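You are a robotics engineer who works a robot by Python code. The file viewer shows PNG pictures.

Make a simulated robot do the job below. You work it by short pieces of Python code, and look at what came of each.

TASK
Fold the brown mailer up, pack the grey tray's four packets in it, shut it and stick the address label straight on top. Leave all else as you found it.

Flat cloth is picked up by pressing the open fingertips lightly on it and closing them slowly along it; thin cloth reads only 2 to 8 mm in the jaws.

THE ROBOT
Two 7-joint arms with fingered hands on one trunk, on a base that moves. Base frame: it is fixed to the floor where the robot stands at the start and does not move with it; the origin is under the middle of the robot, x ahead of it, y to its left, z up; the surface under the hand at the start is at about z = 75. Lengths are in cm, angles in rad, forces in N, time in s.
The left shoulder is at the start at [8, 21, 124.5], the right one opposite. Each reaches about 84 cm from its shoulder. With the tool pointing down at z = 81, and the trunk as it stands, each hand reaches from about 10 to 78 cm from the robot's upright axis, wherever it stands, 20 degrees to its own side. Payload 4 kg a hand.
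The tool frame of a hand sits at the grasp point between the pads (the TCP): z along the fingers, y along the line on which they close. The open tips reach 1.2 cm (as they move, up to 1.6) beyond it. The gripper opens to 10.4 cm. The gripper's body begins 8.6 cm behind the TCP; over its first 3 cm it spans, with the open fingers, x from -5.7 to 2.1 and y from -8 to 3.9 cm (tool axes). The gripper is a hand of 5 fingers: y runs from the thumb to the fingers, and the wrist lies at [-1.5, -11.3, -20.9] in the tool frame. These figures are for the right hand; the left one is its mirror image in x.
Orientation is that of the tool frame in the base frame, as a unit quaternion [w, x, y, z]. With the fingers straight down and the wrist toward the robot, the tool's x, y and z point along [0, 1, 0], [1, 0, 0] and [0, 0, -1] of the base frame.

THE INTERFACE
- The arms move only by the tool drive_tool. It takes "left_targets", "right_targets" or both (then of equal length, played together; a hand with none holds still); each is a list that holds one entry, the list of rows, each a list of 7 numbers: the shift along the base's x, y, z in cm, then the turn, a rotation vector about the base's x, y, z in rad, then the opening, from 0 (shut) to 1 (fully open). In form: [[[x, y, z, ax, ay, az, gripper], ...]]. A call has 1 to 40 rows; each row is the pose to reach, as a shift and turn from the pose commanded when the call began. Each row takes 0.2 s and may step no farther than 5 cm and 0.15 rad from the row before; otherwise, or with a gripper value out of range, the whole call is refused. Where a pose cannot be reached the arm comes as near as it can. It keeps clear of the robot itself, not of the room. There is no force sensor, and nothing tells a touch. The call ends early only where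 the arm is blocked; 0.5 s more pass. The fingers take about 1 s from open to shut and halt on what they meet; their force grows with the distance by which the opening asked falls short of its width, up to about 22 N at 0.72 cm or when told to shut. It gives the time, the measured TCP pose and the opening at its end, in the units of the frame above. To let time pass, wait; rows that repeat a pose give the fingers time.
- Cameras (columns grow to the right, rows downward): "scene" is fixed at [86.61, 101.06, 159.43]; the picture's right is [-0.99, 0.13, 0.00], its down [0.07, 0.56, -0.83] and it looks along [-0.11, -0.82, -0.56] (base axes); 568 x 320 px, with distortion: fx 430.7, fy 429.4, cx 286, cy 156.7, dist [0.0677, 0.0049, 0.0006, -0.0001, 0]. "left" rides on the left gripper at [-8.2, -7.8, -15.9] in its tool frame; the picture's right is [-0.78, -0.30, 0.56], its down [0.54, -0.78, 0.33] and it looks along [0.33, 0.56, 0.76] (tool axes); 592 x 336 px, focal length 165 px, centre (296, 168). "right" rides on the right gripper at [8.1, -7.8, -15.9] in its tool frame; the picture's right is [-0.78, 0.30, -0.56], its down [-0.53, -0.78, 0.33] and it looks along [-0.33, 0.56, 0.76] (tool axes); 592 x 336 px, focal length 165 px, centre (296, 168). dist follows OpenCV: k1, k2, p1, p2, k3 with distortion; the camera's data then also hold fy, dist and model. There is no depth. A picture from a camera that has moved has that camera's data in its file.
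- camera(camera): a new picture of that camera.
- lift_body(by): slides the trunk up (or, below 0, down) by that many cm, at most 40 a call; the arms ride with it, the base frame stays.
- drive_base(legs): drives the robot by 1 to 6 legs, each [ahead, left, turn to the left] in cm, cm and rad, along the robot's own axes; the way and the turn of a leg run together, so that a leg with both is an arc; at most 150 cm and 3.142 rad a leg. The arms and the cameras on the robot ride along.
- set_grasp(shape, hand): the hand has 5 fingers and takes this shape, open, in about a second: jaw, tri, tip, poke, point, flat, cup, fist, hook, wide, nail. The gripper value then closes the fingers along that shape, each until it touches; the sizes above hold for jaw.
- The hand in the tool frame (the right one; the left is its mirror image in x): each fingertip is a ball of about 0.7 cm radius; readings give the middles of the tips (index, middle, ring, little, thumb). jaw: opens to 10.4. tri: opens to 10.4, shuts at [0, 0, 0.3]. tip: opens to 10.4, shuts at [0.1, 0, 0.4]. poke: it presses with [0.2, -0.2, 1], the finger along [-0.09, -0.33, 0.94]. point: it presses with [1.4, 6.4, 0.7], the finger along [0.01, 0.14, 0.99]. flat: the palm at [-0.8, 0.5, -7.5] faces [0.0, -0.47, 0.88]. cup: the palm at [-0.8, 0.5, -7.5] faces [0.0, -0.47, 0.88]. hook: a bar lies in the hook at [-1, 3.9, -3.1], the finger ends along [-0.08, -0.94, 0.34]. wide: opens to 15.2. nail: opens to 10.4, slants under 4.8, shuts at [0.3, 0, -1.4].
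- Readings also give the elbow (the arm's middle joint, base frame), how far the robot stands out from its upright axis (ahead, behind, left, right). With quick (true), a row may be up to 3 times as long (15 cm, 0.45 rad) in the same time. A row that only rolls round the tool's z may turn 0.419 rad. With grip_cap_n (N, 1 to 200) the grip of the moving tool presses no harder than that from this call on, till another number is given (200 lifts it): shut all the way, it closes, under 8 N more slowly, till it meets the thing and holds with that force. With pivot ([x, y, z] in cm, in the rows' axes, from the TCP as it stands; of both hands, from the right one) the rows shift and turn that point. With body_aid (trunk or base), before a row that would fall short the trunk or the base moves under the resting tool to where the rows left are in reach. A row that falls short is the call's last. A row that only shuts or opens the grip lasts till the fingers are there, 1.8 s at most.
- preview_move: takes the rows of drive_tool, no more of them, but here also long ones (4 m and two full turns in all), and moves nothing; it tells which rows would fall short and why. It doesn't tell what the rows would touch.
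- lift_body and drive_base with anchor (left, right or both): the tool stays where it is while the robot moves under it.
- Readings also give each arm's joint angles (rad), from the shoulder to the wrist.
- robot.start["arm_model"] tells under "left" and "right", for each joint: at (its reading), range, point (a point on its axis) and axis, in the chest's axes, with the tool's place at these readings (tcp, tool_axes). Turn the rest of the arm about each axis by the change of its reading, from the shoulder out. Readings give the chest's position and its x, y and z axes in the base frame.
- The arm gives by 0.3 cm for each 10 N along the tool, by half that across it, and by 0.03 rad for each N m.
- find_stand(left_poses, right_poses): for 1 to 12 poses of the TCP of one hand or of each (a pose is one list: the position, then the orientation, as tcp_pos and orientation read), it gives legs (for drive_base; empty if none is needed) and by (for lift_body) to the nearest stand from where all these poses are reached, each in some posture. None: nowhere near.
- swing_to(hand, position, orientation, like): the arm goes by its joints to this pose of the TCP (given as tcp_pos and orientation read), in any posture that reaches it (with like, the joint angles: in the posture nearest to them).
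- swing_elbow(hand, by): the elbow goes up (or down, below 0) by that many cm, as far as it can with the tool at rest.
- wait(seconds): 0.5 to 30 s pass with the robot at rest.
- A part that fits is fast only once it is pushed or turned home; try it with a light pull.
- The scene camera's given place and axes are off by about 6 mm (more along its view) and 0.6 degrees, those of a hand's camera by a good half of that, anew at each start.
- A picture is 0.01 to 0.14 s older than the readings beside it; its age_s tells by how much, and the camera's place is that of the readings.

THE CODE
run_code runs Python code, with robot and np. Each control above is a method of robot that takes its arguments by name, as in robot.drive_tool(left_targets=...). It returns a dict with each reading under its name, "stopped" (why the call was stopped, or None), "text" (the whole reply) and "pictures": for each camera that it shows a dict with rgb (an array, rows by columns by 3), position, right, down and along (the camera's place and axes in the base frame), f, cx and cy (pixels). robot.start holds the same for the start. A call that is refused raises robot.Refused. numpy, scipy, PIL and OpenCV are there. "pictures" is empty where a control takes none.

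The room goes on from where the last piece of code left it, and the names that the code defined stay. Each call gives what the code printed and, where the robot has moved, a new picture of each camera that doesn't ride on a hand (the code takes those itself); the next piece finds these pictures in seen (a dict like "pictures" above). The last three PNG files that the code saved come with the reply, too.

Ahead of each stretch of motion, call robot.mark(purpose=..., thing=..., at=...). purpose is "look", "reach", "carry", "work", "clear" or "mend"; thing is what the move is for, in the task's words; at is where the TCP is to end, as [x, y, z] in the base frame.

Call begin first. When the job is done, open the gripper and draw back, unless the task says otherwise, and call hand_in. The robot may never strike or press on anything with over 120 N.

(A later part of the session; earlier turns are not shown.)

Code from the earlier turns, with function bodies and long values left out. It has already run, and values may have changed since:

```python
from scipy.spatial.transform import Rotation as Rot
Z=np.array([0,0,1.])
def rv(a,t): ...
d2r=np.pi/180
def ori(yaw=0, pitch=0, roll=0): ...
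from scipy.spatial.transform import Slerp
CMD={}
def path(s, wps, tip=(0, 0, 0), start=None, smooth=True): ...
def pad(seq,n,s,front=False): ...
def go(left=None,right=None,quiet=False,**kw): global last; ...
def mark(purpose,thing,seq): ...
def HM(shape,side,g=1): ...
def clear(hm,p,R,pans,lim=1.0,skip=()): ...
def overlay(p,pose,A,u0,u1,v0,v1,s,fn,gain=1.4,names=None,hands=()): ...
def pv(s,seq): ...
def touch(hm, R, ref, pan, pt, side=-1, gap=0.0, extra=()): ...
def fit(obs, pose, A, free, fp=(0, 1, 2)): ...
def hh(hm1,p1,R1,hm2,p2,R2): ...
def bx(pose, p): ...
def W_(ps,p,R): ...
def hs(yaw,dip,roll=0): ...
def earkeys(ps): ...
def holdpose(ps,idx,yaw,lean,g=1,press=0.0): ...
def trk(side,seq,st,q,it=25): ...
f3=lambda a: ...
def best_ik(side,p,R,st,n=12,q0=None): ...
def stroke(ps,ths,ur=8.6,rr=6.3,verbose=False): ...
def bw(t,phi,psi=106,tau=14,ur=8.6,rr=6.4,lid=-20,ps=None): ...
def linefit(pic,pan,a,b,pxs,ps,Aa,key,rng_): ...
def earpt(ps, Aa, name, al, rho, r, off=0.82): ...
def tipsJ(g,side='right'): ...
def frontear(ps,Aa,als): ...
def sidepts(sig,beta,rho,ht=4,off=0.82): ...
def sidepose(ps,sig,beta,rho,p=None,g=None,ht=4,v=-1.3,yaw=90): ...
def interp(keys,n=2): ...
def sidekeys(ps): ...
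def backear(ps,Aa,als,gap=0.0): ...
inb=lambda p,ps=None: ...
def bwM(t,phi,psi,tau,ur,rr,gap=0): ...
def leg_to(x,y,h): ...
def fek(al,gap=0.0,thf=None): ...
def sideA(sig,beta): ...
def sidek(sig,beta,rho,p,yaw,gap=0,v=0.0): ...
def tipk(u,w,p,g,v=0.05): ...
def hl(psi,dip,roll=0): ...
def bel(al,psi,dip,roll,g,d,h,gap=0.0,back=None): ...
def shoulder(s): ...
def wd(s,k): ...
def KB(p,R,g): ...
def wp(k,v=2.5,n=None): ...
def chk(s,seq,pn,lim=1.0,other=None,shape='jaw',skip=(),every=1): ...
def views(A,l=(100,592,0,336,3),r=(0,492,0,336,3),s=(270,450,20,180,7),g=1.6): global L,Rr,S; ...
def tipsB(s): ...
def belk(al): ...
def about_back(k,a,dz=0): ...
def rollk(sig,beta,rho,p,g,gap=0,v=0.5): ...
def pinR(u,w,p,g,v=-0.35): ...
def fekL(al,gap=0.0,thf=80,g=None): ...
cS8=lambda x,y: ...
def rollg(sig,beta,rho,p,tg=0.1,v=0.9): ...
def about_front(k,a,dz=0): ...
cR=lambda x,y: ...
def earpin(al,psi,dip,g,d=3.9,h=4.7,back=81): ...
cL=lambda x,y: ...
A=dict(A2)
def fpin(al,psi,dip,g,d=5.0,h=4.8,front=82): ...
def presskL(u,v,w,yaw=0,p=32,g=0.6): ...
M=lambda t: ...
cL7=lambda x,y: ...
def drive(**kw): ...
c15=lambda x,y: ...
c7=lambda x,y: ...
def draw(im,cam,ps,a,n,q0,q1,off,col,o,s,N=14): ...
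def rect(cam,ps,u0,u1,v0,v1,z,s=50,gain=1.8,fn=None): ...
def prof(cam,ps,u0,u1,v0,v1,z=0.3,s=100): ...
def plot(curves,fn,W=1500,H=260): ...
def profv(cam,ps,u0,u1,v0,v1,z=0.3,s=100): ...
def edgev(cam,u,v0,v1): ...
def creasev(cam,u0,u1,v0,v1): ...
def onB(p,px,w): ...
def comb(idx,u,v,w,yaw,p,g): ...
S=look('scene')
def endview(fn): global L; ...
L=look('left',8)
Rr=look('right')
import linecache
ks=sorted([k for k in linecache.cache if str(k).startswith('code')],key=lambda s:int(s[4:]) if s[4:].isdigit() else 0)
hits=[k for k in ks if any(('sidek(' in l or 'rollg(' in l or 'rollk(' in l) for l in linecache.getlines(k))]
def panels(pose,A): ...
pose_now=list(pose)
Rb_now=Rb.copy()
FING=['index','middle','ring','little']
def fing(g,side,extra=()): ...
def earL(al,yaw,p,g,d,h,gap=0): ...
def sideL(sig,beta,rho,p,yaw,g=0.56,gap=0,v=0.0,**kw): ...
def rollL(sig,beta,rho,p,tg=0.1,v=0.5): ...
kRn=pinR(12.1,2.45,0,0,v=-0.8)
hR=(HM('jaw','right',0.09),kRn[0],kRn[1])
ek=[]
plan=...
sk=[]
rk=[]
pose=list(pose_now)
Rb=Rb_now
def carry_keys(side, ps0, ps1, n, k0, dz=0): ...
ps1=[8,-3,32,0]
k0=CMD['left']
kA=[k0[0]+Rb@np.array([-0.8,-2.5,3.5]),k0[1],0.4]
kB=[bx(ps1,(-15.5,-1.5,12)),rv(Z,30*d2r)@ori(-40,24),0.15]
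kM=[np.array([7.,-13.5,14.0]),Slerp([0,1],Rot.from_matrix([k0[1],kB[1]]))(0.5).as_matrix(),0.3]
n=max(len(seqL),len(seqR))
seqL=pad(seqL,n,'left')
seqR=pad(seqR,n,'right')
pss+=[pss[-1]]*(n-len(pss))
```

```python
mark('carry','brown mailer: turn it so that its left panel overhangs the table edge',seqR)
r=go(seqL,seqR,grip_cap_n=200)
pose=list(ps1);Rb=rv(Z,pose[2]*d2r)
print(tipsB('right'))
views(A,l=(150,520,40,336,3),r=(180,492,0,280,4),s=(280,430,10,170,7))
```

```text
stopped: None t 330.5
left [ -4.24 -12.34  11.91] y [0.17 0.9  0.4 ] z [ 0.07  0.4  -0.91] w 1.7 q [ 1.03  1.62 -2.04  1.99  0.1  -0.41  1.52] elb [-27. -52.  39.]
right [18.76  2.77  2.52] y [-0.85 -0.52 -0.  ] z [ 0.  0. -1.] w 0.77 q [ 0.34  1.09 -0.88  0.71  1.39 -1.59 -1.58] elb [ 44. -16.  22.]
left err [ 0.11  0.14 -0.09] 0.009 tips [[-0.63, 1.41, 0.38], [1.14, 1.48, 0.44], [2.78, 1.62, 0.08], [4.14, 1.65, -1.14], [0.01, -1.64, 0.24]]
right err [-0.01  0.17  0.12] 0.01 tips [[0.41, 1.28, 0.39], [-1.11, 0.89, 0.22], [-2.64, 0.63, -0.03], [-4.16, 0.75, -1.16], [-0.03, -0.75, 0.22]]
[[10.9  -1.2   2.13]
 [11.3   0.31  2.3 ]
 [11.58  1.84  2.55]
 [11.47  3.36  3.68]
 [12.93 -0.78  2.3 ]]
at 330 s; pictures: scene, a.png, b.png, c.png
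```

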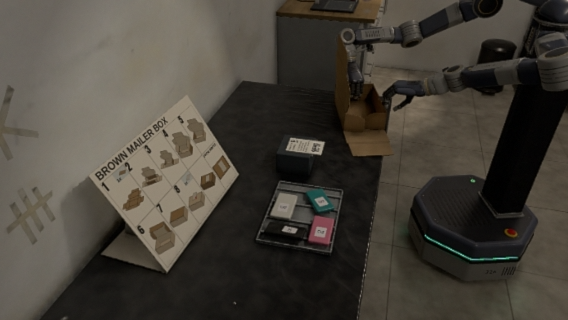

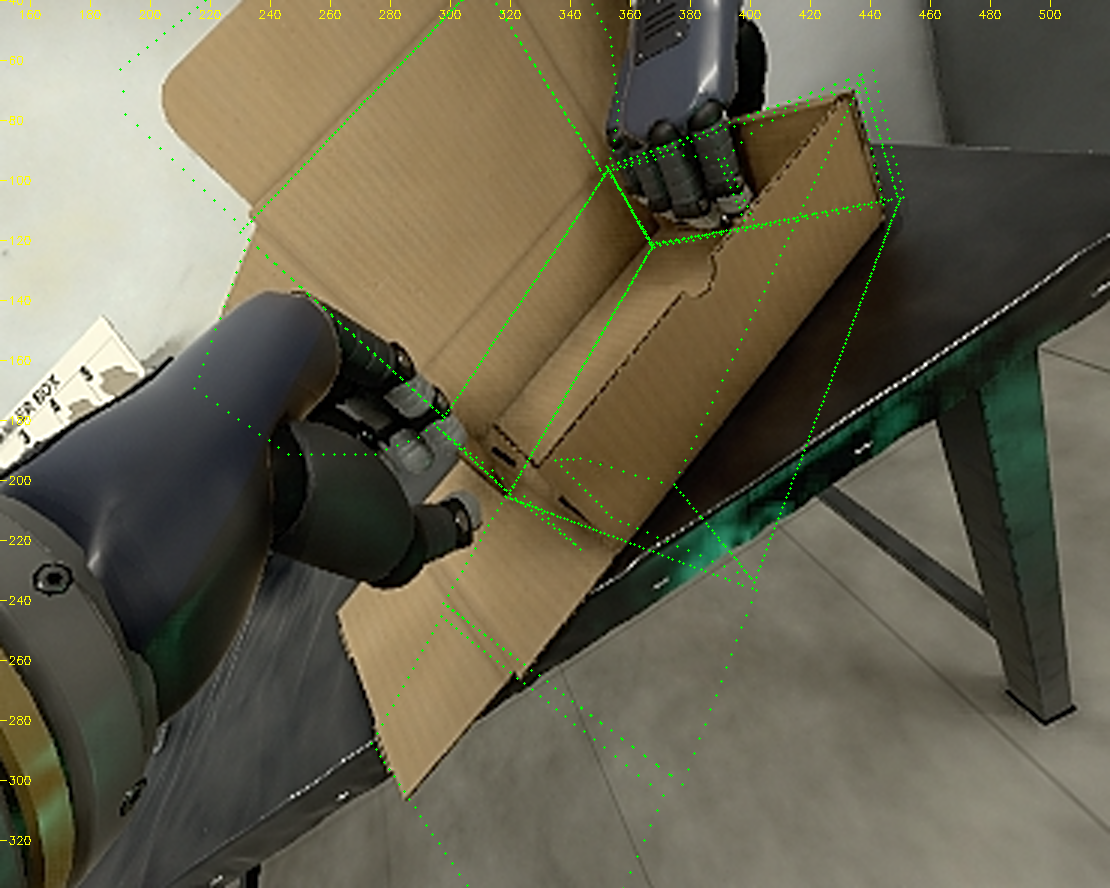

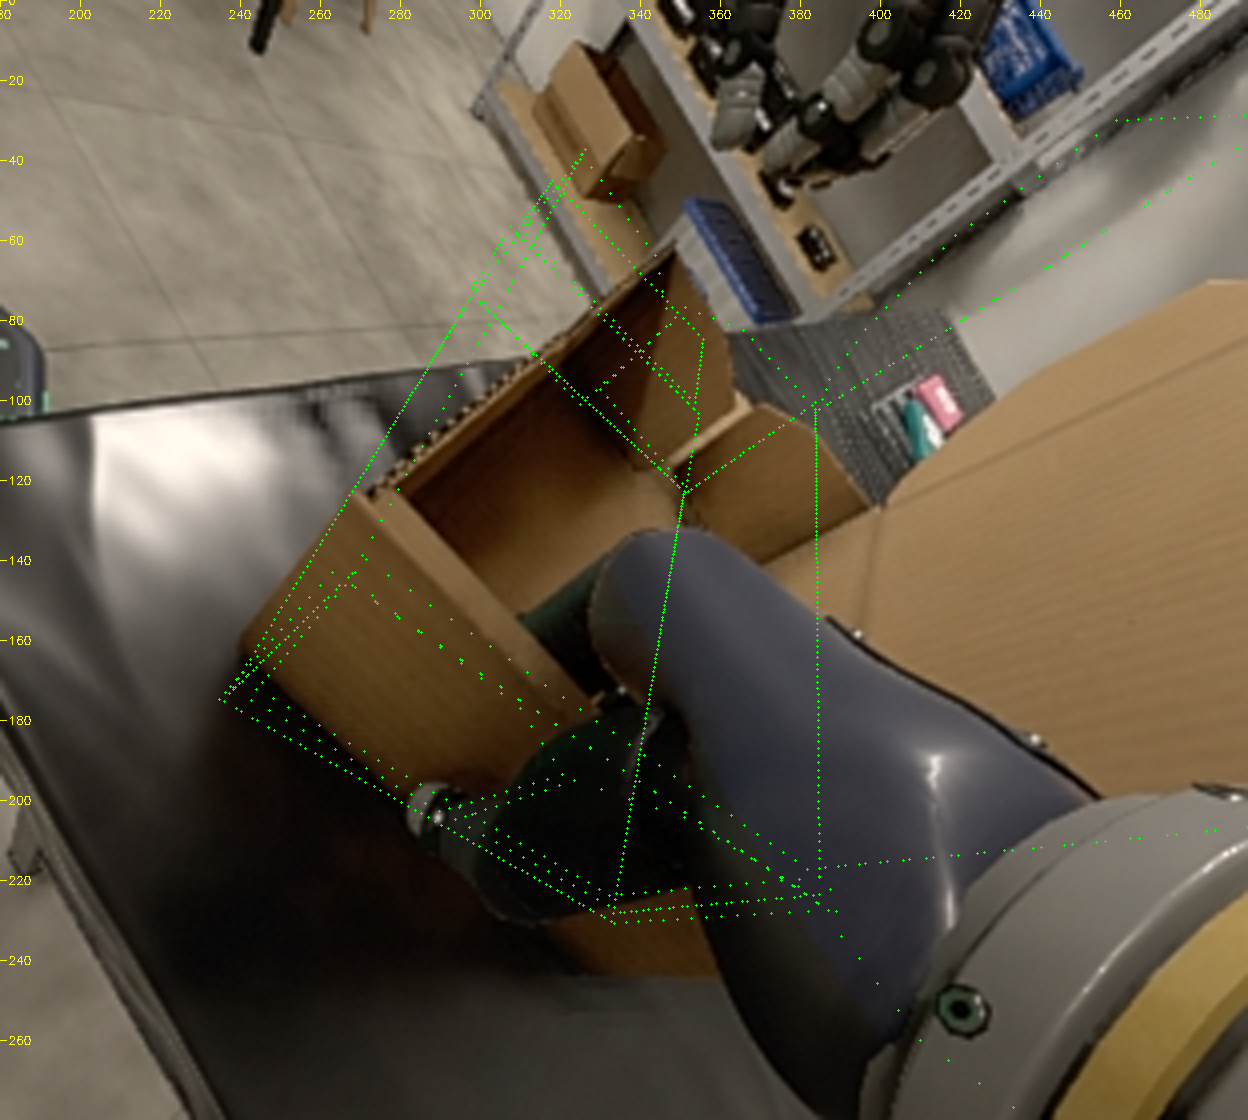

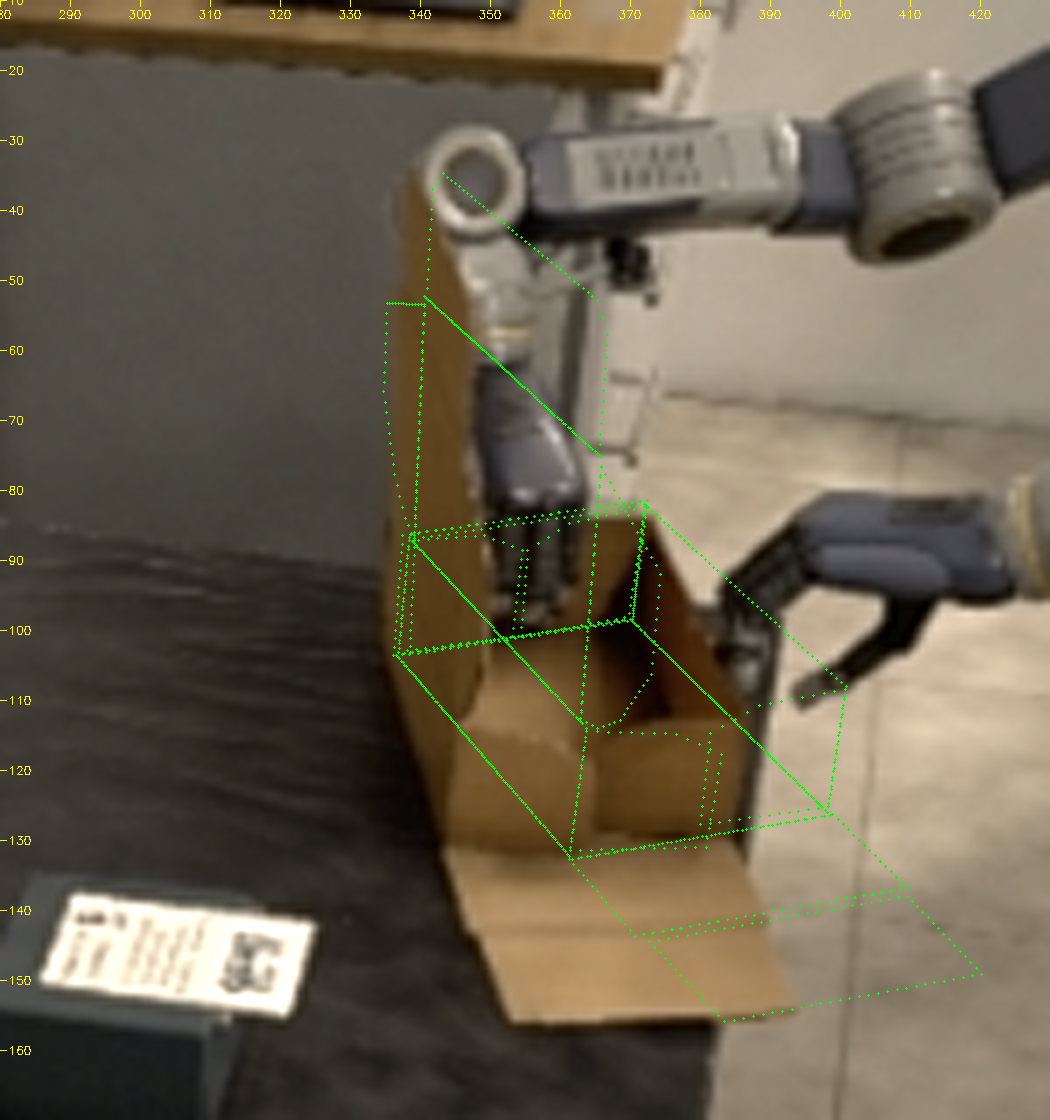

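```python
cL=lambda x,y:(150+x/3,40+y/3);cR=lambda x,y:(180+x/4,y/4);cS=lambda x,y:(280+x/7,10+y/7)
obs=[(L,'iL',(-28.15,-7.05),cL(406,798)),(L,'iL',(-28.15,7.05),cL(338,610)),(L,'sL',(-19.9,-7.75),cL(521,678)),(L,'sR',(12.1,-7.75),cL(886,220)),(L,'sR',(19.9,-7.75),cL(853,92)),(L,'front',(-11.8,-15.33),cL(538,467)),(L,'lid',(-11.05,30.15),cL(251,217)),
(Rr,'sR',(12.1,-7.75),cR(240,641)),(Rr,'sR',(19.9,-7.75),cR(356,492)),(Rr,'front',(-11.8,-15.33),cR(675,247)),(Rr,'back',(-11.8,15.33),cR(880,508)),
(S,'iL',(-28.15,7.05),cS(511,1022)),(S,'iL',(-28.15,-7.05),cS(801,1016)),(S,'sL',(-12.1,7.75),cS(443,848))]
p2,A2=fit(obs,[7,0,18,0],A,['front','back'])
```

```text
pose [ 6.99 -0.37 16.96  0.  ] {'front': np.float64(88.9), 'back': np.float64(94.2)} res [-1.3  0.8  0.5  0.5 -1.1  0.9  4.  -0.   4.1  0.4  0.6  2.7  1.5 -1.
  2.   1.1  2.2  2.9  2.9  0.2  0.5  0.3 -0.1 -0.5 -0.5 -0.5  0.8  0.1]
at 330 s; pictures: none, as the robot has not moved
```

```python
k0=CMD['right']
seqR=[[k0[0]+np.array([0,-0.6*a/14,0]),rv(Z,a*d2r)@k0[1],0.0] for a in(3.5,7.5,11.5,14,14,9,4,-1)]
for k in seqR[5:]: k[0]=seqR[4][0].copy()
t=pv('right',seqR);print(t);assert t.startswith('every')
mark('carry','brown mailer: turn it so that its left panel overhangs the table edge',seqR)
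r=go(None,seqR)
pose=[8,-3.5,30,0];Rb=rv(Z,pose[2]*d2r)
print(tipsB('right'))
views(A,l=(150,520,40,336,3),r=(180,492,0,280,4),s=(300,450,10,170,7))
```

```text
every row is in reach
stopped: None t 332.3
left [ -4.24 -12.35  11.92] y [0.16 0.9  0.4 ] z [ 0.07  0.4  -0.91] w 1.7 q [ 1.03  1.61 -2.04  1.99  0.1  -0.41  1.52] elb [-27. -52.  39.]
right [18.86  2.21  2.59] y [-0.86 -0.52 -0.  ] z [ 0. -0. -1.] w 0.77 q [ 0.36  1.07 -0.9   0.75  1.4  -1.58 -1.55] elb [ 45. -16.  22.]
left err [ 0.11  0.13 -0.08] 0.007 tips [[-0.63, 1.41, 0.38], [1.14, 1.48, 0.44], [2.78, 1.62, 0.08], [4.14, 1.65, -1.14], [0.01, -1.64, 0.24]]
right err [0.1  0.2  0.19] 0.003 tips [[0.4, 1.11, 0.28], [-1.09, 1.03, 0.19], [-2.8, 0.7, 0.1], [-4.24, 0.75, -1.23], [-0.24, -0.86, 0.22]]
[[11.16 -0.91  2.31]
 [11.21  0.58  2.4 ]
 [11.51  2.3   2.48]
 [11.43  3.74  3.81]
 [13.12 -0.23  2.37]]
at 332 s; pictures: scene, a.png, b.png, c.png
```

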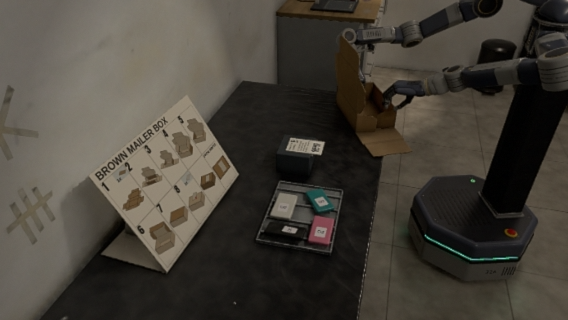

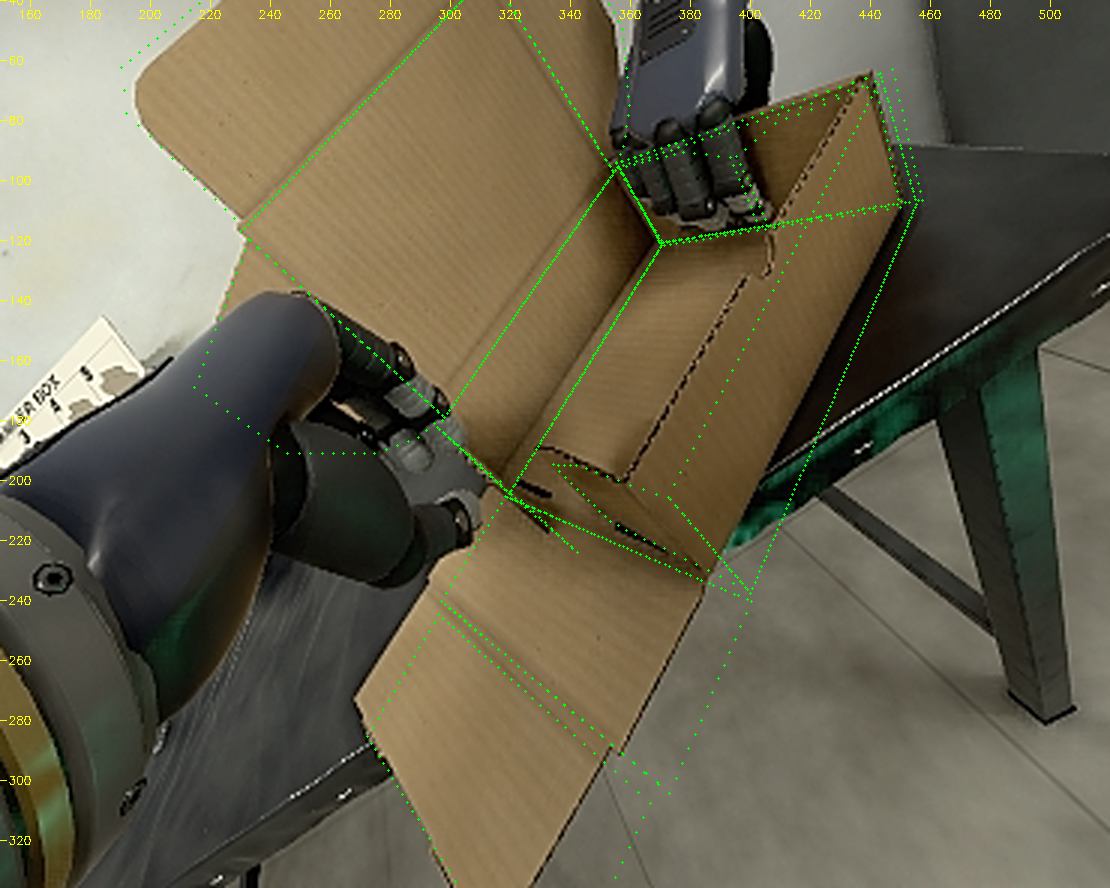

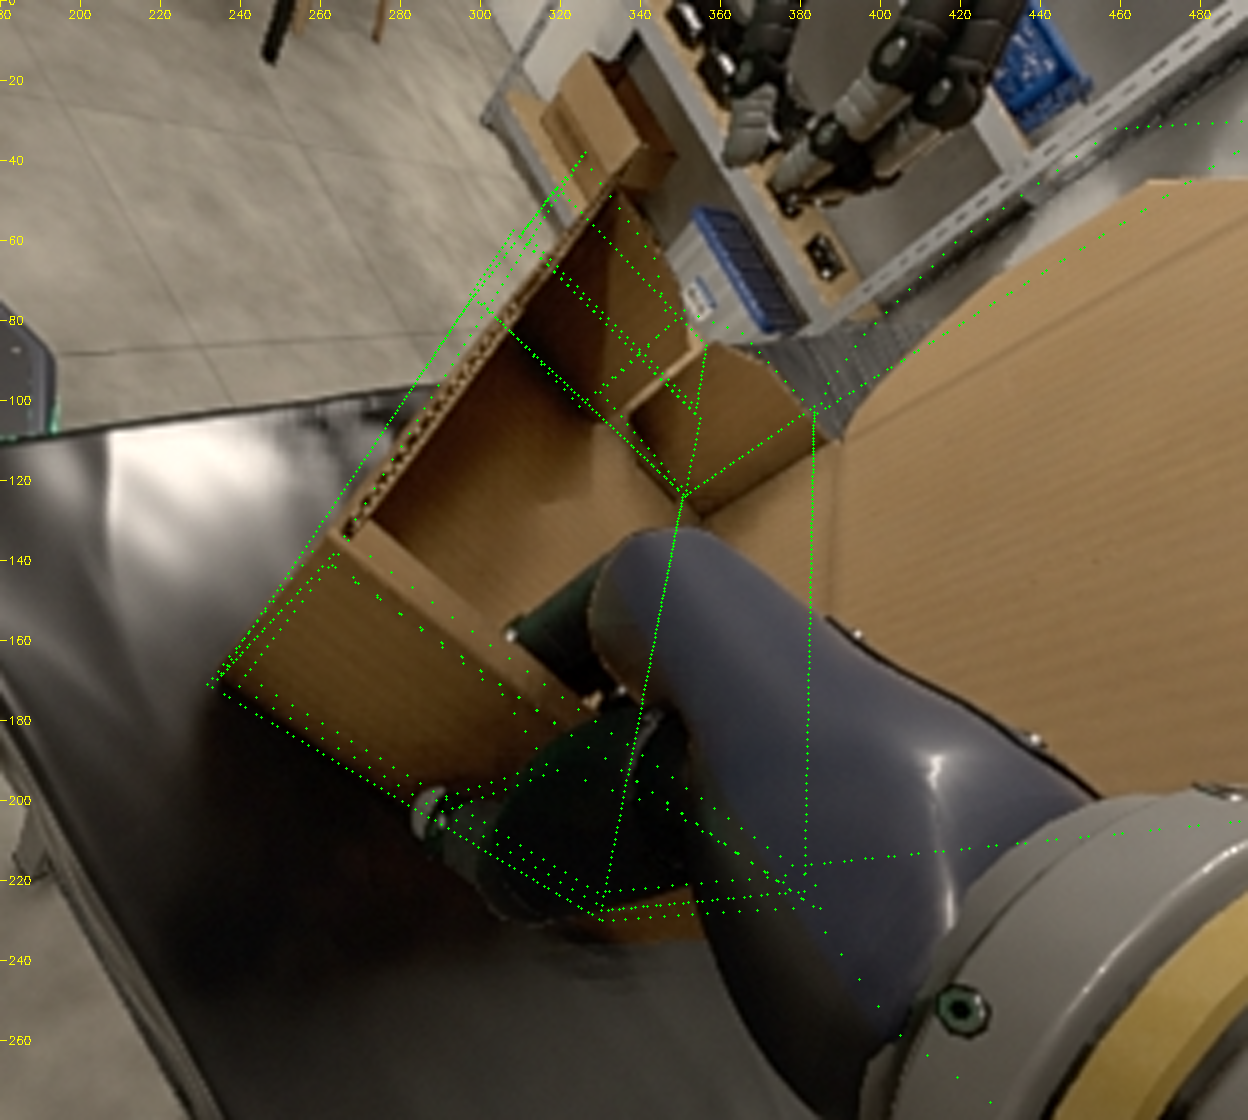

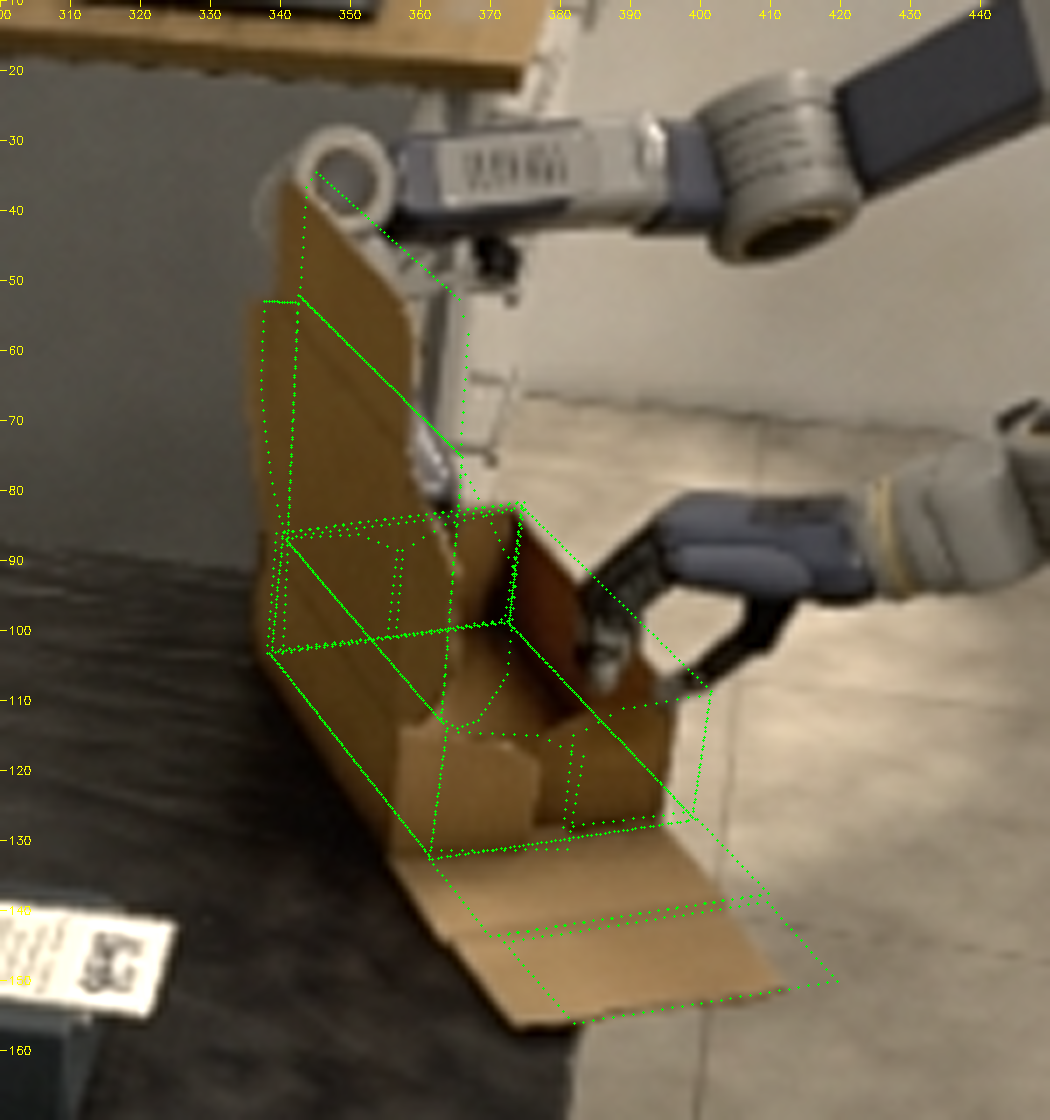

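```python
cS=lambda x,y:(300+x/7,10+y/7)
obs=[(L,'iL',(-28.15,7.05),cL(355,698)),(L,'sL',(-19.9,-7.75),cL(620,755)),(L,'sL',(-19.9,7.75),cL(428,578)),(L,'sR',(12.1,-7.75),cL(902,208)),(L,'sR',(19.9,-7.75),cL(872,72)),(L,'front',(-11.8,-15.33),cL(625,482)),(L,'lid',(-11.05,30.15),cL(240,220)),(L,'eFL',(-16.55,-14.88),cL(562,451)),(L,'base',(-11.8,-7.6),cL(706,580)),
(Rr,'sR',(19.9,-7.75),cR(331,530)),(Rr,'front',(-11.8,-15.33),cR(618,188)),(Rr,'back',(-11.8,15.33),cR(835,440)),(Rr,'eBL',(-16.55,14.88),cR(758,362)),(Rr,'eBL',(-19.1,13.6),cR(716,342)),
(S,'iL',(-28.15,7.05),cS(518,1030)),(S,'iL',(-28.15,-7.05),cS(790,992)),(S,'sL',(-12.1,7.75),cS(388,860))]
p2,A2=fit(obs,[8,-2,26,0],A,['front','back','eFL','eBL','lid'])
pose=[float(x) for x in p2];Rb=rv(Z,pose[2]*d2r);A.update(eFL=A2['eFL'],eBL=A2['eBL'],front=91,back=91,lid=A2['lid']+A2['back']-91)
print(tipsB('right'))
overlay(L,pose,A,150,520,40,336,3,'a.png',1.6)
for al in (78,95,115,135,152,168):
    res=[]
    for yaw in range(-70,1,10):
        for p in (15,22,30,38):
            for d,h in((4.6,6.3),(5.3,5.9),(6.0,5.4)):
                k,pn=earL(al,yaw,p,0,d,h)
                c=clear(HM('jaw','left',0),k[0],k[1],pn,3.0,skip=('eBL',));m=min([float(x.split()[-1]) for x in c]+[3])
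                Rp,t,_=pn['eBL'];q=((k[0]+tipsJ(0,'left')@k[1].T-t)@Rp)
                res.append((m,yaw,p,d,h,q[:3,2].round(1).tolist()))
    res.sort(key=lambda x:-x[0]);print(al,res[:5])
```

```text
pose [ 7.6  -2.55 26.61  0.  ] {'front': np.float64(91.8), 'back': np.float64(91.4), 'eFL': np.float64(102.9), 'eBL': np.float64(75.0), 'lid': np.float64(-0.8)} res [ 0.2 -0.  -1.4  1.   0.3 -0.   3.4 -0.8  3.3  1.6 -1.3  2.8  1.7  2.3
 -1.6 -1.5  0.   0.7  1.   4.9  0.  -0.8  0.1 -0.7  2.   0.2 -1.5 -0.7
  0.  -0.7 -0.  -0.   0.9 -0.3]
[[11.12 -1.27  2.31]
 [11.09  0.22  2.4 ]
 [11.28  1.95  2.48]
 [11.12  3.38  3.81]
 [13.04 -0.49  2.37]]
78 [(3, -30, 38, 6.0, 5.4, [-0.9, -2.5, -4.1]), (3, -20, 30, 6.0, 5.4, [-0.9, -2.6, -4.2]), (3, -20, 38, 5.3, 5.9, [-0.9, -2.6, -4.2]), (3, -20, 38, 6.0, 5.4, [-0.9, -2.6, -4.2]), (2.8, -10, 22, 6.0, 5.4, [-0.9, -2.6, -4.2])]
95 [(2.4, -30, 38, 5.3, 5.9, [-0.9, -2.3, -3.7]), (2.2, -40, 38, 5.3, 5.9, [-0.9, -2.1, -3.3]), (2.2, -30, 30, 5.3, 5.9, [-1.0, -2.4, -3.8]), (2.2, -20, 38, 4.6, 6.3, [-0.9, -2.4, -3.9]), (2.1, -30, 22, 6.0, 5.4, [-1.2, -2.6, -3.9])]
115 [(1.5, -40, 30, 5.3, 5.9, [-1.1, -1.8, -2.5]), (1.5, -30, 38, 4.6, 6.3, [-0.9, -1.9, -2.9]), (1.4, -40, 38, 5.3, 5.9, [-0.9, -1.6, -2.4]), (1.4, -30, 30, 4.6, 6.3, [-1.0, -2.0, -3.0]), (1.4, -20, 22, 4.6, 6.3, [-1.1, -2.3, -3.5])]
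135 [(1.0, -10, 22, 4.6, 6.3, [-1.2, -2.1, -3.1]), (1.0, 0, 15, 4.6, 6.3, [-1.3, -2.5, -3.6]), (1.0, 0, 22, 4.6, 6.3, [-1.1, -2.3, -3.5]), (0.8, -60, 38, 6.0, 5.4, [-1.9, -1.5, -1.2]), (0.8, -30, 30, 4.6, 6.3, [-1.0, -1.4, -2.0])]
152 [(2.0, 0, 38, 6.0, 5.4, [-0.9, -1.7, -2.6]), (1.8, 0, 38, 5.3, 5.9, [-0.9, -1.7, -2.6]), (1.7, 0, 30, 6.0, 5.4, [-1.1, -1.9, -2.7]), (1.6, -10, 38, 6.0, 5.4, [-0.9, -1.4, -2.1]), (1.5, -10, 30, 6.0, 5.4, [-1.1, -1.7, -2.2])]
168 [(0.8, -10, 38, 6.0, 5.4, [-1.4, -1.4, -1.6]), (0.8, 0, 38, 6.0, 5.4, [-1.1, -1.4, -1.9]), (0.7, -20, 38, 6.0, 5.4, [-1.7, -1.4, -1.4]), (0.6, -10, 38, 5.3, 5.9, [-1.2, -1.3, -1.5]), (0.6, 0, 38, 5.3, 5.9, [-0.9, -1.3, -1.8])]
at 332 s; pictures: a.png
```

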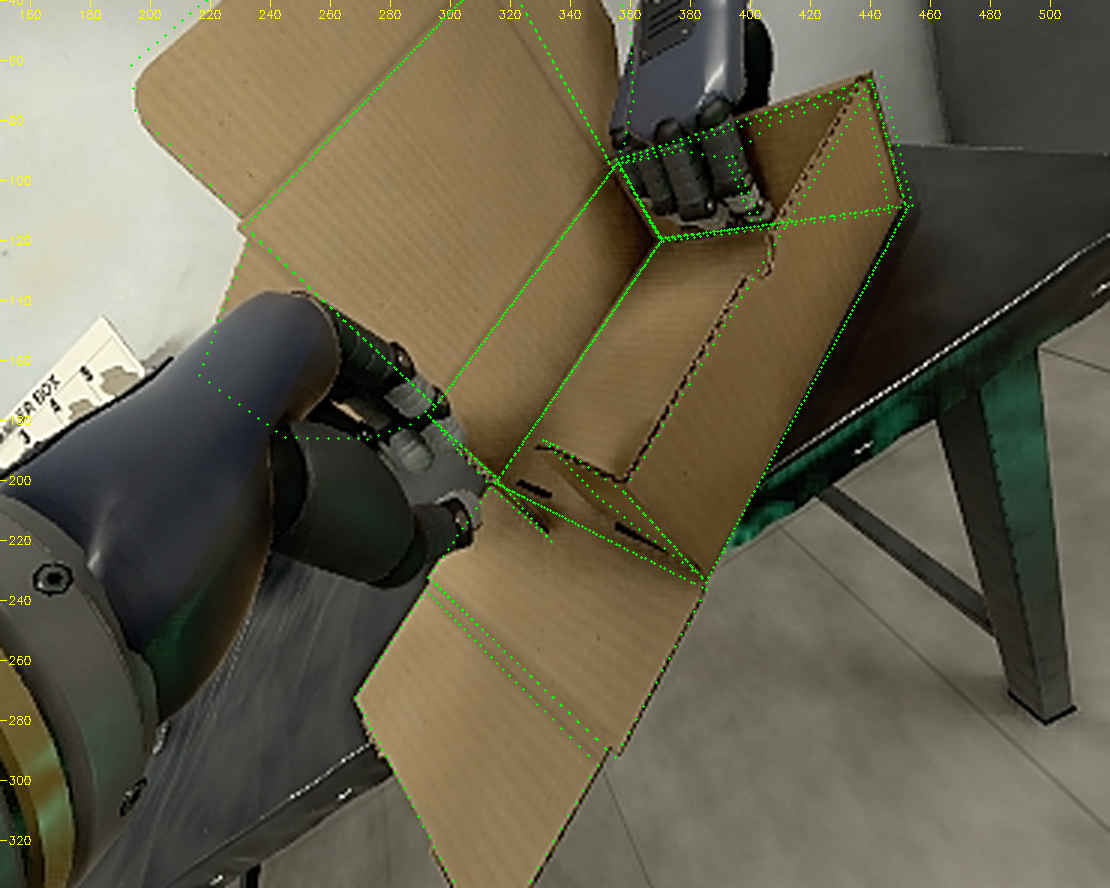

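```python
tabE=[(76,-20,26,0,4.7,6.3),(92,-20,25,0,4.6,6.3),(107,-18,24,0,4.5,6.3),(121,-15,23,0,4.5,6.3),(135,-8,24,0,4.6,6.3),(147,-4,29,0,5.1,6.0),(158,-1,34,0,5.6,5.7),(167,0,38,0,5.9,5.5)]
ek=[earL(*a) for a in tabE];pnE=[e[1] for e in ek];ek=[e[0] for e in ek]
k0=earL(*tabE[0],gap=1.0)[0]
pre=path('left',[wp([k0[0]+Z*3.2+Rb@np.array([-0.6,-0.8,0]),k0[1],0.05],2.6),wp(k0,1.8)])
chk('left',pre,panels(pose,A),1.5)
chk('left',ek,pnE,1.5)
print(pv('left',pre+ek))
```

```text
0 [-15.8  -0.8  11.3] wd 30.8 [] 
1 [-16.3   1.2  10.5] wd 32.0 [] 
2 [-16.2   2.2   9.4] wd 32.8 [] 
3 [-15.9   2.7   8.1] wd 33.9 ['eBL-index 1.3', 'dL-middle 1.3'] 
4 [-15.6   2.8   6.4] wd 34.8 ['eBL-index 0.9', 'dL-middle 1.3'] 
0 [-14.6   2.6   6.4] wd 34.8 ['eBL-index 0.0', 'dL-ring 1.5'] 
1 [-13.4   2.3   6.4] wd 34.8 ['eBL-index 0.0'] 
2 [-12.3   2.3   6.4] wd 35.0 ['eBL-index 0.0'] 
3 [-11.2   2.4   6.5] wd 35.4 ['eFL-thumb 1.1', 'eBL-index 0.0', 'dL-ring 1.5'] 
4 [-10.    2.7   6.5] wd 36.2 ['lid-middle 1.3', 'eFL-thumb 0.9', 'eBL-index 0.0', 'dL-middle 1.3'] 
5 [-8.8  3.   6.1] wd 37.3 ['lid-middle 1.4', 'eFL-thumb 1.4', 'eBL-index 0.0'] 
6 [-7.6  3.7  5.7] wd 39.0 ['back-middle 1.4', 'lid-middle 1.2', 'eBL-index 0.0'] 
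7 [-6.9  4.4  5.5] wd 40.4 ['back-middle 0.9', 'lid-middle 0.9', 'eBL-middle 0.0'] 
every row is in reach
at 332 s; pictures: scene
```

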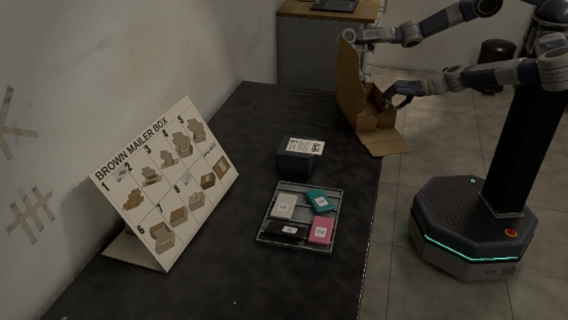

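```python
kR=[CMD['right'][0]-Z*0.55,CMD['right'][1],0.0]
seqL=pre+ek
seqR=pad(path('right',[wp(kR,0.3)]),len(seqL),'right')
mark('work','back left ear: fold it further in',seqL)
r=go(seqL,seqR)
A['eBL']=167
views(A,l=(200,480,80,300,4),r=(220,460,20,200,5),s=(320,430,30,170,7))
```

```text
stopped: None t 335.4
left [-0.5  -1.75  5.53] y [-0.35  0.71  0.61] z [-0.27  0.55 -0.79] w 0.03 q [ 0.39  1.12 -1.95  1.54 -0.26 -1.36  1.88] elb [-17. -37.  24.]
right [18.81  2.36  2.27] y [-0.86 -0.52  0.  ] z [ 0.  0. -1.] w 0.7 q [ 0.36  1.07 -0.9   0.74  1.4  -1.58 -1.56] elb [ 45. -16.  22.]
left err [ 0.01 -0.03  0.04] 0.005 tips [[-0.55, 0.28, 0.41], [1.1, 0.54, 0.44], [2.75, 0.32, 0.12], [4.34, 0.57, -1.15], [0.25, 0.29, -0.01]]
right err [0.05 0.35 0.42] 0.0 tips [[0.68, 1.1, 0.28], [-1.01, 0.96, 0.32], [-2.78, 0.82, -0.17], [-4.24, 0.75, -1.23], [0.0, -0.75, 0.14]]
at 335 s; pictures: scene, a.png, b.png, c.png
```

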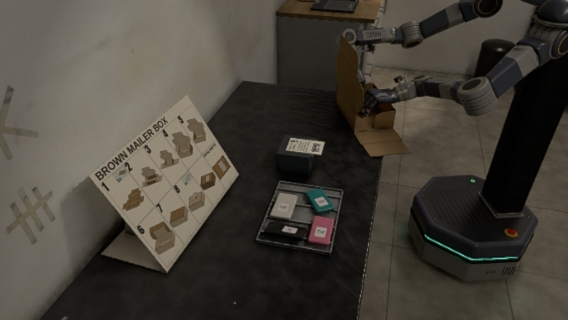

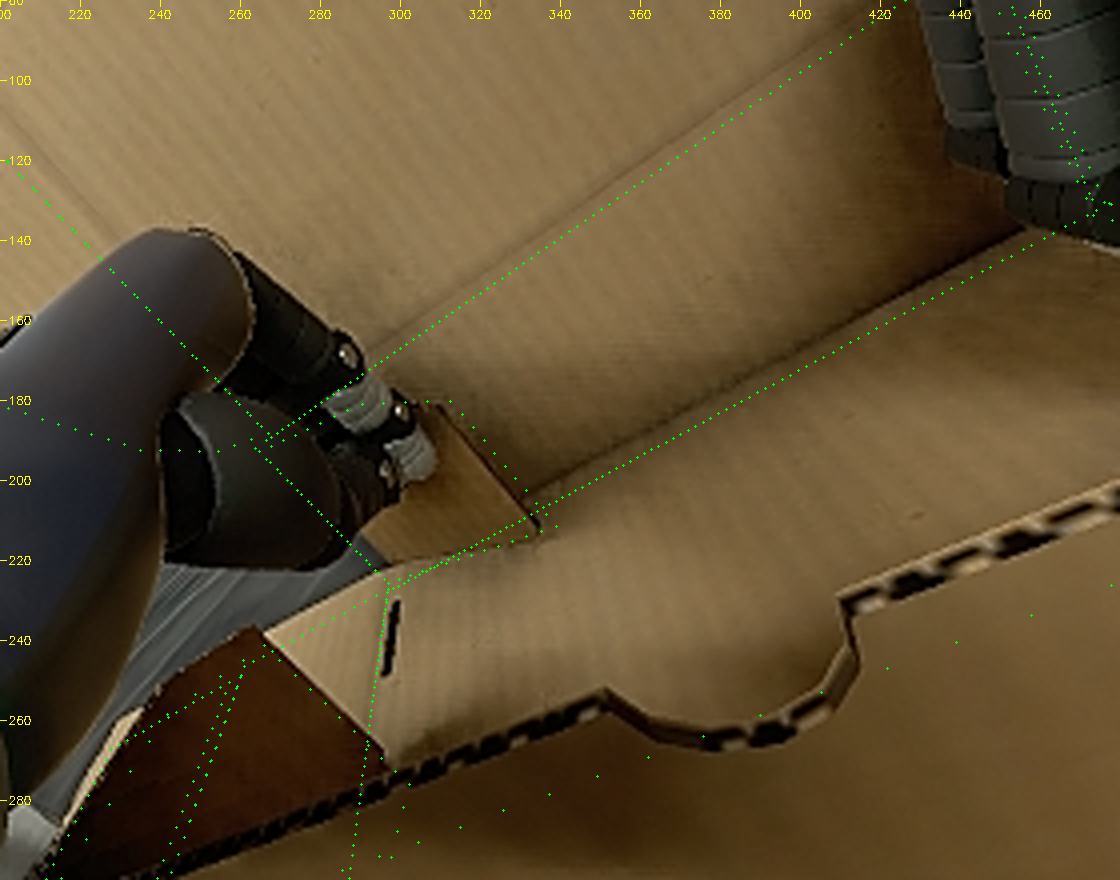

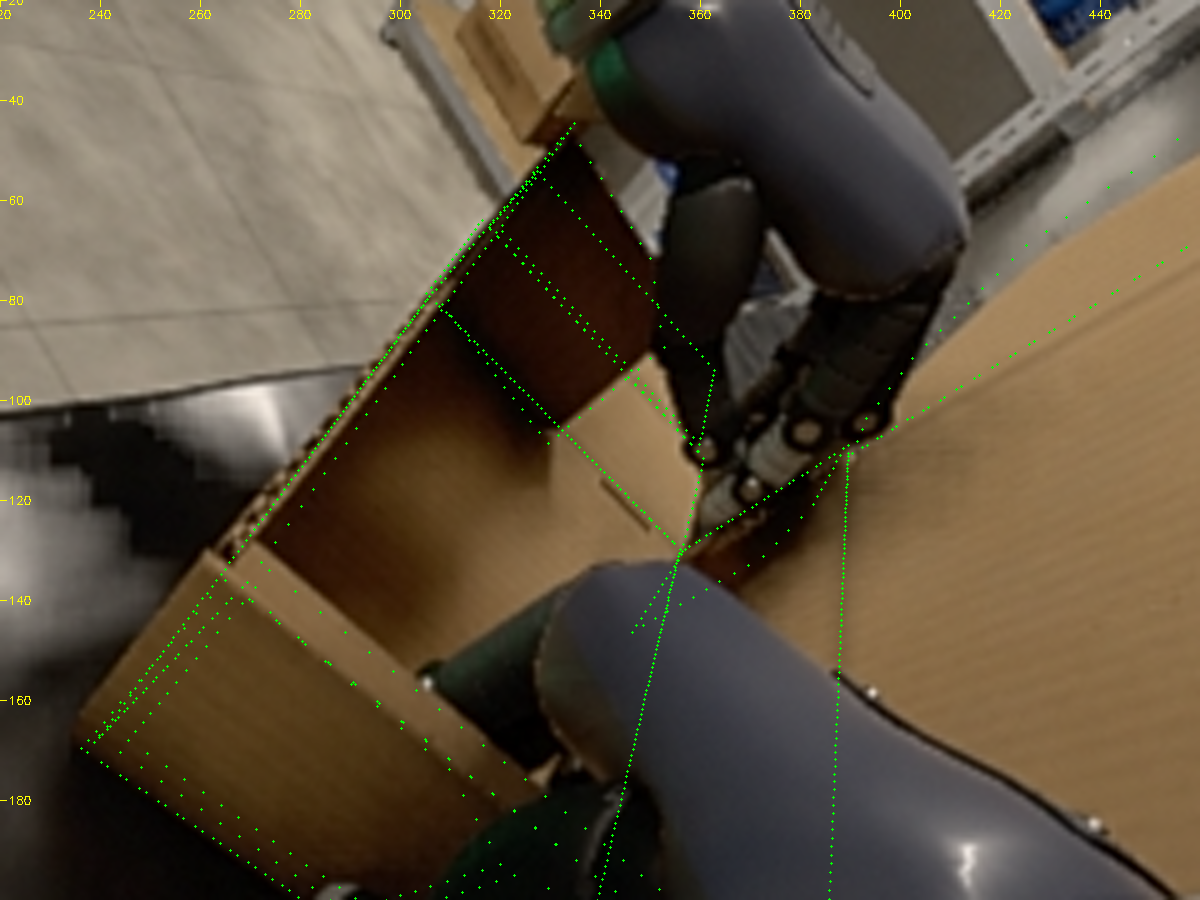

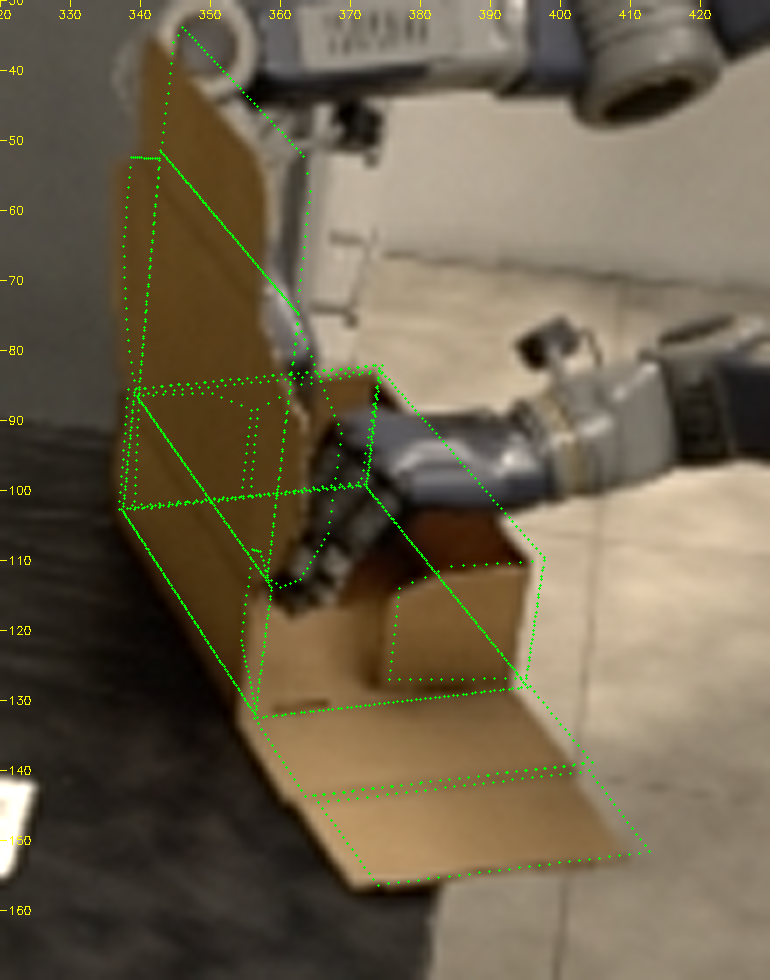

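```python
cL=lambda x,y:(200+x/4,80+y/4);cR=lambda x,y:(220+x/5,20+y/5);cS=lambda x,y:(320+x/7,30+y/7)
obs=[(L,'base',(-11.8,7.6),cL(388,566)),(L,'front',(-1.5,-15.33),cL(606,690)),(L,'front',(1.5,-15.33),cL(842,600)),(L,'eBL',(-19.1,7.95),cL(540,532)),(L,'eBL',(-19.1,13.6),cL(440,406)),(L,'eFL',(-19.1,-13.6),cL(255,627)),
(Rr,'sR',(19.9,-7.75),cR(207,550)),(Rr,'sR',(12.1,-7.75),cR(75,730)),(Rr,'front',(-11.8,-15.33),cR(575,135)),
(S,'iL',(-28.15,7.05),cS(352,892)),(S,'iL',(-28.15,-7.05),cS(628,858)),(S,'sL',(-12.1,7.75),cS(240,718))]
p2,A2=fit(obs[:1]+obs[3:],pose,A,['eFL','eBL'])
pose=[float(x) for x in p2];Rb=rv(Z,pose[2]*d2r);A.update(eFL=A2['eFL'],eBL=A2['eBL'])
G=0.6;TGL=tipsJ(G,'left')
planL=[(0,0,4.9,46,-70,-4.0),(7,6,4.9,47,-71,-3.8),(15,13,4.9,48,-73,-3.3),(24,20,4.8,50,-75,-2.6),(33,26,4.7,52,-77,-1.9),(42,31,4.6,54,-79,-1.3),(51,35,4.5,56,-81,-0.8),(60,38,4.4,58,-84,-0.3),(69,40,4.3,60,-86,0),(78,43,4.2,61,-88,0.2)]
sk=[sideL(a[0],a[1],a[2],a[3],a[4],G,v=a[5]) for a in planL];pnS=[e[1] for e in sk];sk=[e[0] for e in sk]
s0=sideL(0,0,4.9,46,-70,G,gap=0.9,v=-4.0)[0];tp0=s0[0]+s0[1]@TGL[1]
e1=earL(168,0,38,0,5.9,5.5)[0]
e2=earL(150,-5,32,0.05,5.2,6.6)[0]
ex=[e1,e1]+path('left',[wp(e2,1.3),wp(KB((-10.5,1.5,10.6),ori(-14,27),0.15),2.2)],start=e1)
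spre=path('left',[(bx(pose,(-21,-2.5,11.5)),Rb@ori(-42,24),0.45,3.3),(bx(pose,(-32.8,-4.6,3.0)),Rb@ori(-62,27),G,3.2),(bx(pose,(-31.4,-4.4,-4.2)),Rb@ori(-68,37),G,2.4),(tp0,s0[1],G,1.8)],tip=TGL[1],start=ex[-1])
chk('left',ex,panels(pose,A),1.2)
chk('left',spre,panels(pose,{**A,'eBL':88}),2.0)
chk('left',sk,pnS,2.0)
print(pv('left',ex+spre+sk))
```

```text
pose [ 7.43 -2.51 24.39  0.  ] {'eFL': np.float64(100.3), 'eBL': np.float64(161.7)} res [ 2.6  2.6  3.7  0.9  2.   0.8  0.6  1.7  2.7 -0.6  0.9 -1.   2.9 -0.1
  0.2 -0.8  0.3  0.2  0.4 -0. ]
0 [-6.8  4.4  5.5] wd 40.4 ['back-middle 0.8', 'lid-middle 0.8', 'eBL-index -0.5'] 
1 [-6.8  4.4  5.5] wd 40.4 ['back-middle 0.8', 'lid-middle 0.8', 'eBL-index -0.5'] 
2 [-7.7  3.7  5.9] wd 38.6 ['lid-middle 1.1', 'eBL-middle 0.3'] 
3 [-8.6  3.   6.7] wd 36.9 ['eBL-index 1.2'] 
4 [-9.6  2.2  8.3] wd 35.0 [] 
5 [-10.5   1.5  10.6] wd 33.2 [] 
0 [-13.4  -0.9  10.6] wd 30.8 [] 
1 [-16.4  -2.9  10.6] wd 29.6 [] 
2 [-19.3  -4.6  10.5] wd 29.8 [] 
3 [-22.1  -5.8  10.3] wd 31.2 [] 
4 [-25.   -6.5   9.8] wd 33.1 [] 
5 [-28.3  -7.1   8.3] wd 36.1 [] 
6 [-31.6  -7.3   6.3] wd 39.8 [] 
7 [-34.2  -7.4   4. ] wd 43.6 [] 
8 [-35.4  -7.3   1.8] wd 46.7 [] 
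9 [-35.3  -7.1  -0.7] wd 49.1 [] 
10 [-34.9  -6.9  -3.5] wd 51.8 [] 
11 [-34.3  -6.7  -5.7] wd 54.2 [] 
12 [-33.4  -6.6  -6.8] wd 55.5 [] 
13 [-32.   -6.4  -7.7] wd 56.3 ['iL-middle 1.7'] 
14 [-30.1  -6.2  -8.3] wd 56.7 ['iL-middle 1.1'] 
15 [-27.9  -6.   -8.6] wd 57.0 ['iL-middle 0.9'] 
0 [-27.9  -6.   -7.7] wd 56.4 ['iL-middle 0.0'] 
1 [-28.7  -5.8  -4.7] wd 55.5 ['iL-middle 0.0'] 
2 [-28.7  -5.2  -1.1] wd 54.5 ['iL-middle 0.0'] 
3 [-27.3  -4.4   2.7] wd 53.3 ['iL-middle 0.0'] 
4 [-25.2  -3.6   5.4] wd 52.6 ['iL-middle 0.0'] 
5 [-23.   -2.9   7.2] wd 52.4 ['iL-index 0.0'] 
6 [-20.9  -2.3   8.3] wd 52.7 ['iL-index 0.0'] 
7 [-18.7  -1.6   9.1] wd 53.5 ['iL-index 0.0'] 
8 [-16.5  -1.3   9.4] wd 54.2 ['iL-index 0.0'] 
9 [-14.3  -1.    9.3] wd 54.8 ['sL-thumb 1.8', 'iL-middle 0.0'] 
every row is in reach
at 335 s; pictures: scene
```

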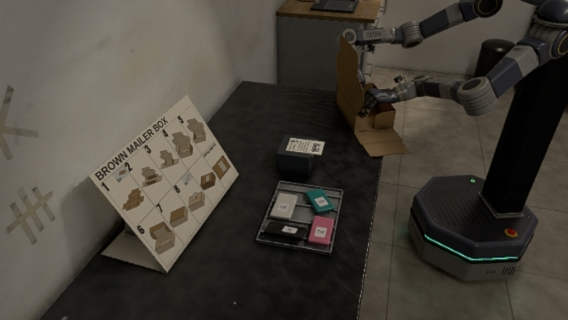

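```python
for k in spre[8:]+sk[:3]:
    Sx,lab=HM('jaw','left',k[2]);C=k[0]+Sx[:,:3]@k[1].T;m=C[:,2]-Sx[:,3]<0.2
    print(round(float((C[m,1]+Sx[m,3]).max()),1) if m.any() else None,end=' ')
ex=ex[2:]
seqL=ex+spre
mark('reach','left side wall of the mailer',seqL)
r=go(seqL,None)
A['eBL']=87
views(A,l=(100,520,0,336,3),r=(220,460,20,200,5),s=(320,470,30,200,6))
```

```text
-25.7 -19.5 -18.0 -17.6 -17.2 -16.6 -15.7 -14.7 -14.7 -14.9 -20.0 stopped: None t 340.0
left [-15.58 -19.44  -8.7 ] y [0.5  0.49 0.72] z [ 0.52  0.5  -0.7 ] w 6.06 q [ 1.03  0.88 -1.94  0.51 -0.13  1.42  0.82] elb [-20. -53.  19.]
right [18.81  2.34  2.26] y [-0.86 -0.52 -0.  ] z [-0.  0. -1.] w 0.7 q [ 0.36  1.07 -0.9   0.74  1.4  -1.58 -1.56] elb [ 45. -16.  21.]
left err [-0.1   0.08 -0.08] 0.006 tips [[-0.61, 3.85, 0.41], [1.12, 3.77, 0.46], [2.79, 3.91, 0.01], [4.34, 4.05, -1.13], [0.0, -3.89, 0.36]]
right err [0.04 0.33 0.41] 0.002 tips [[0.68, 1.1, 0.28], [-1.17, 0.99, 0.31], [-2.7, 0.84, -0.16], [-4.24, 0.75, -1.23], [0.0, -0.75, 0.14]]
at 340 s; pictures: scene, a.png, b.png, c.png
```

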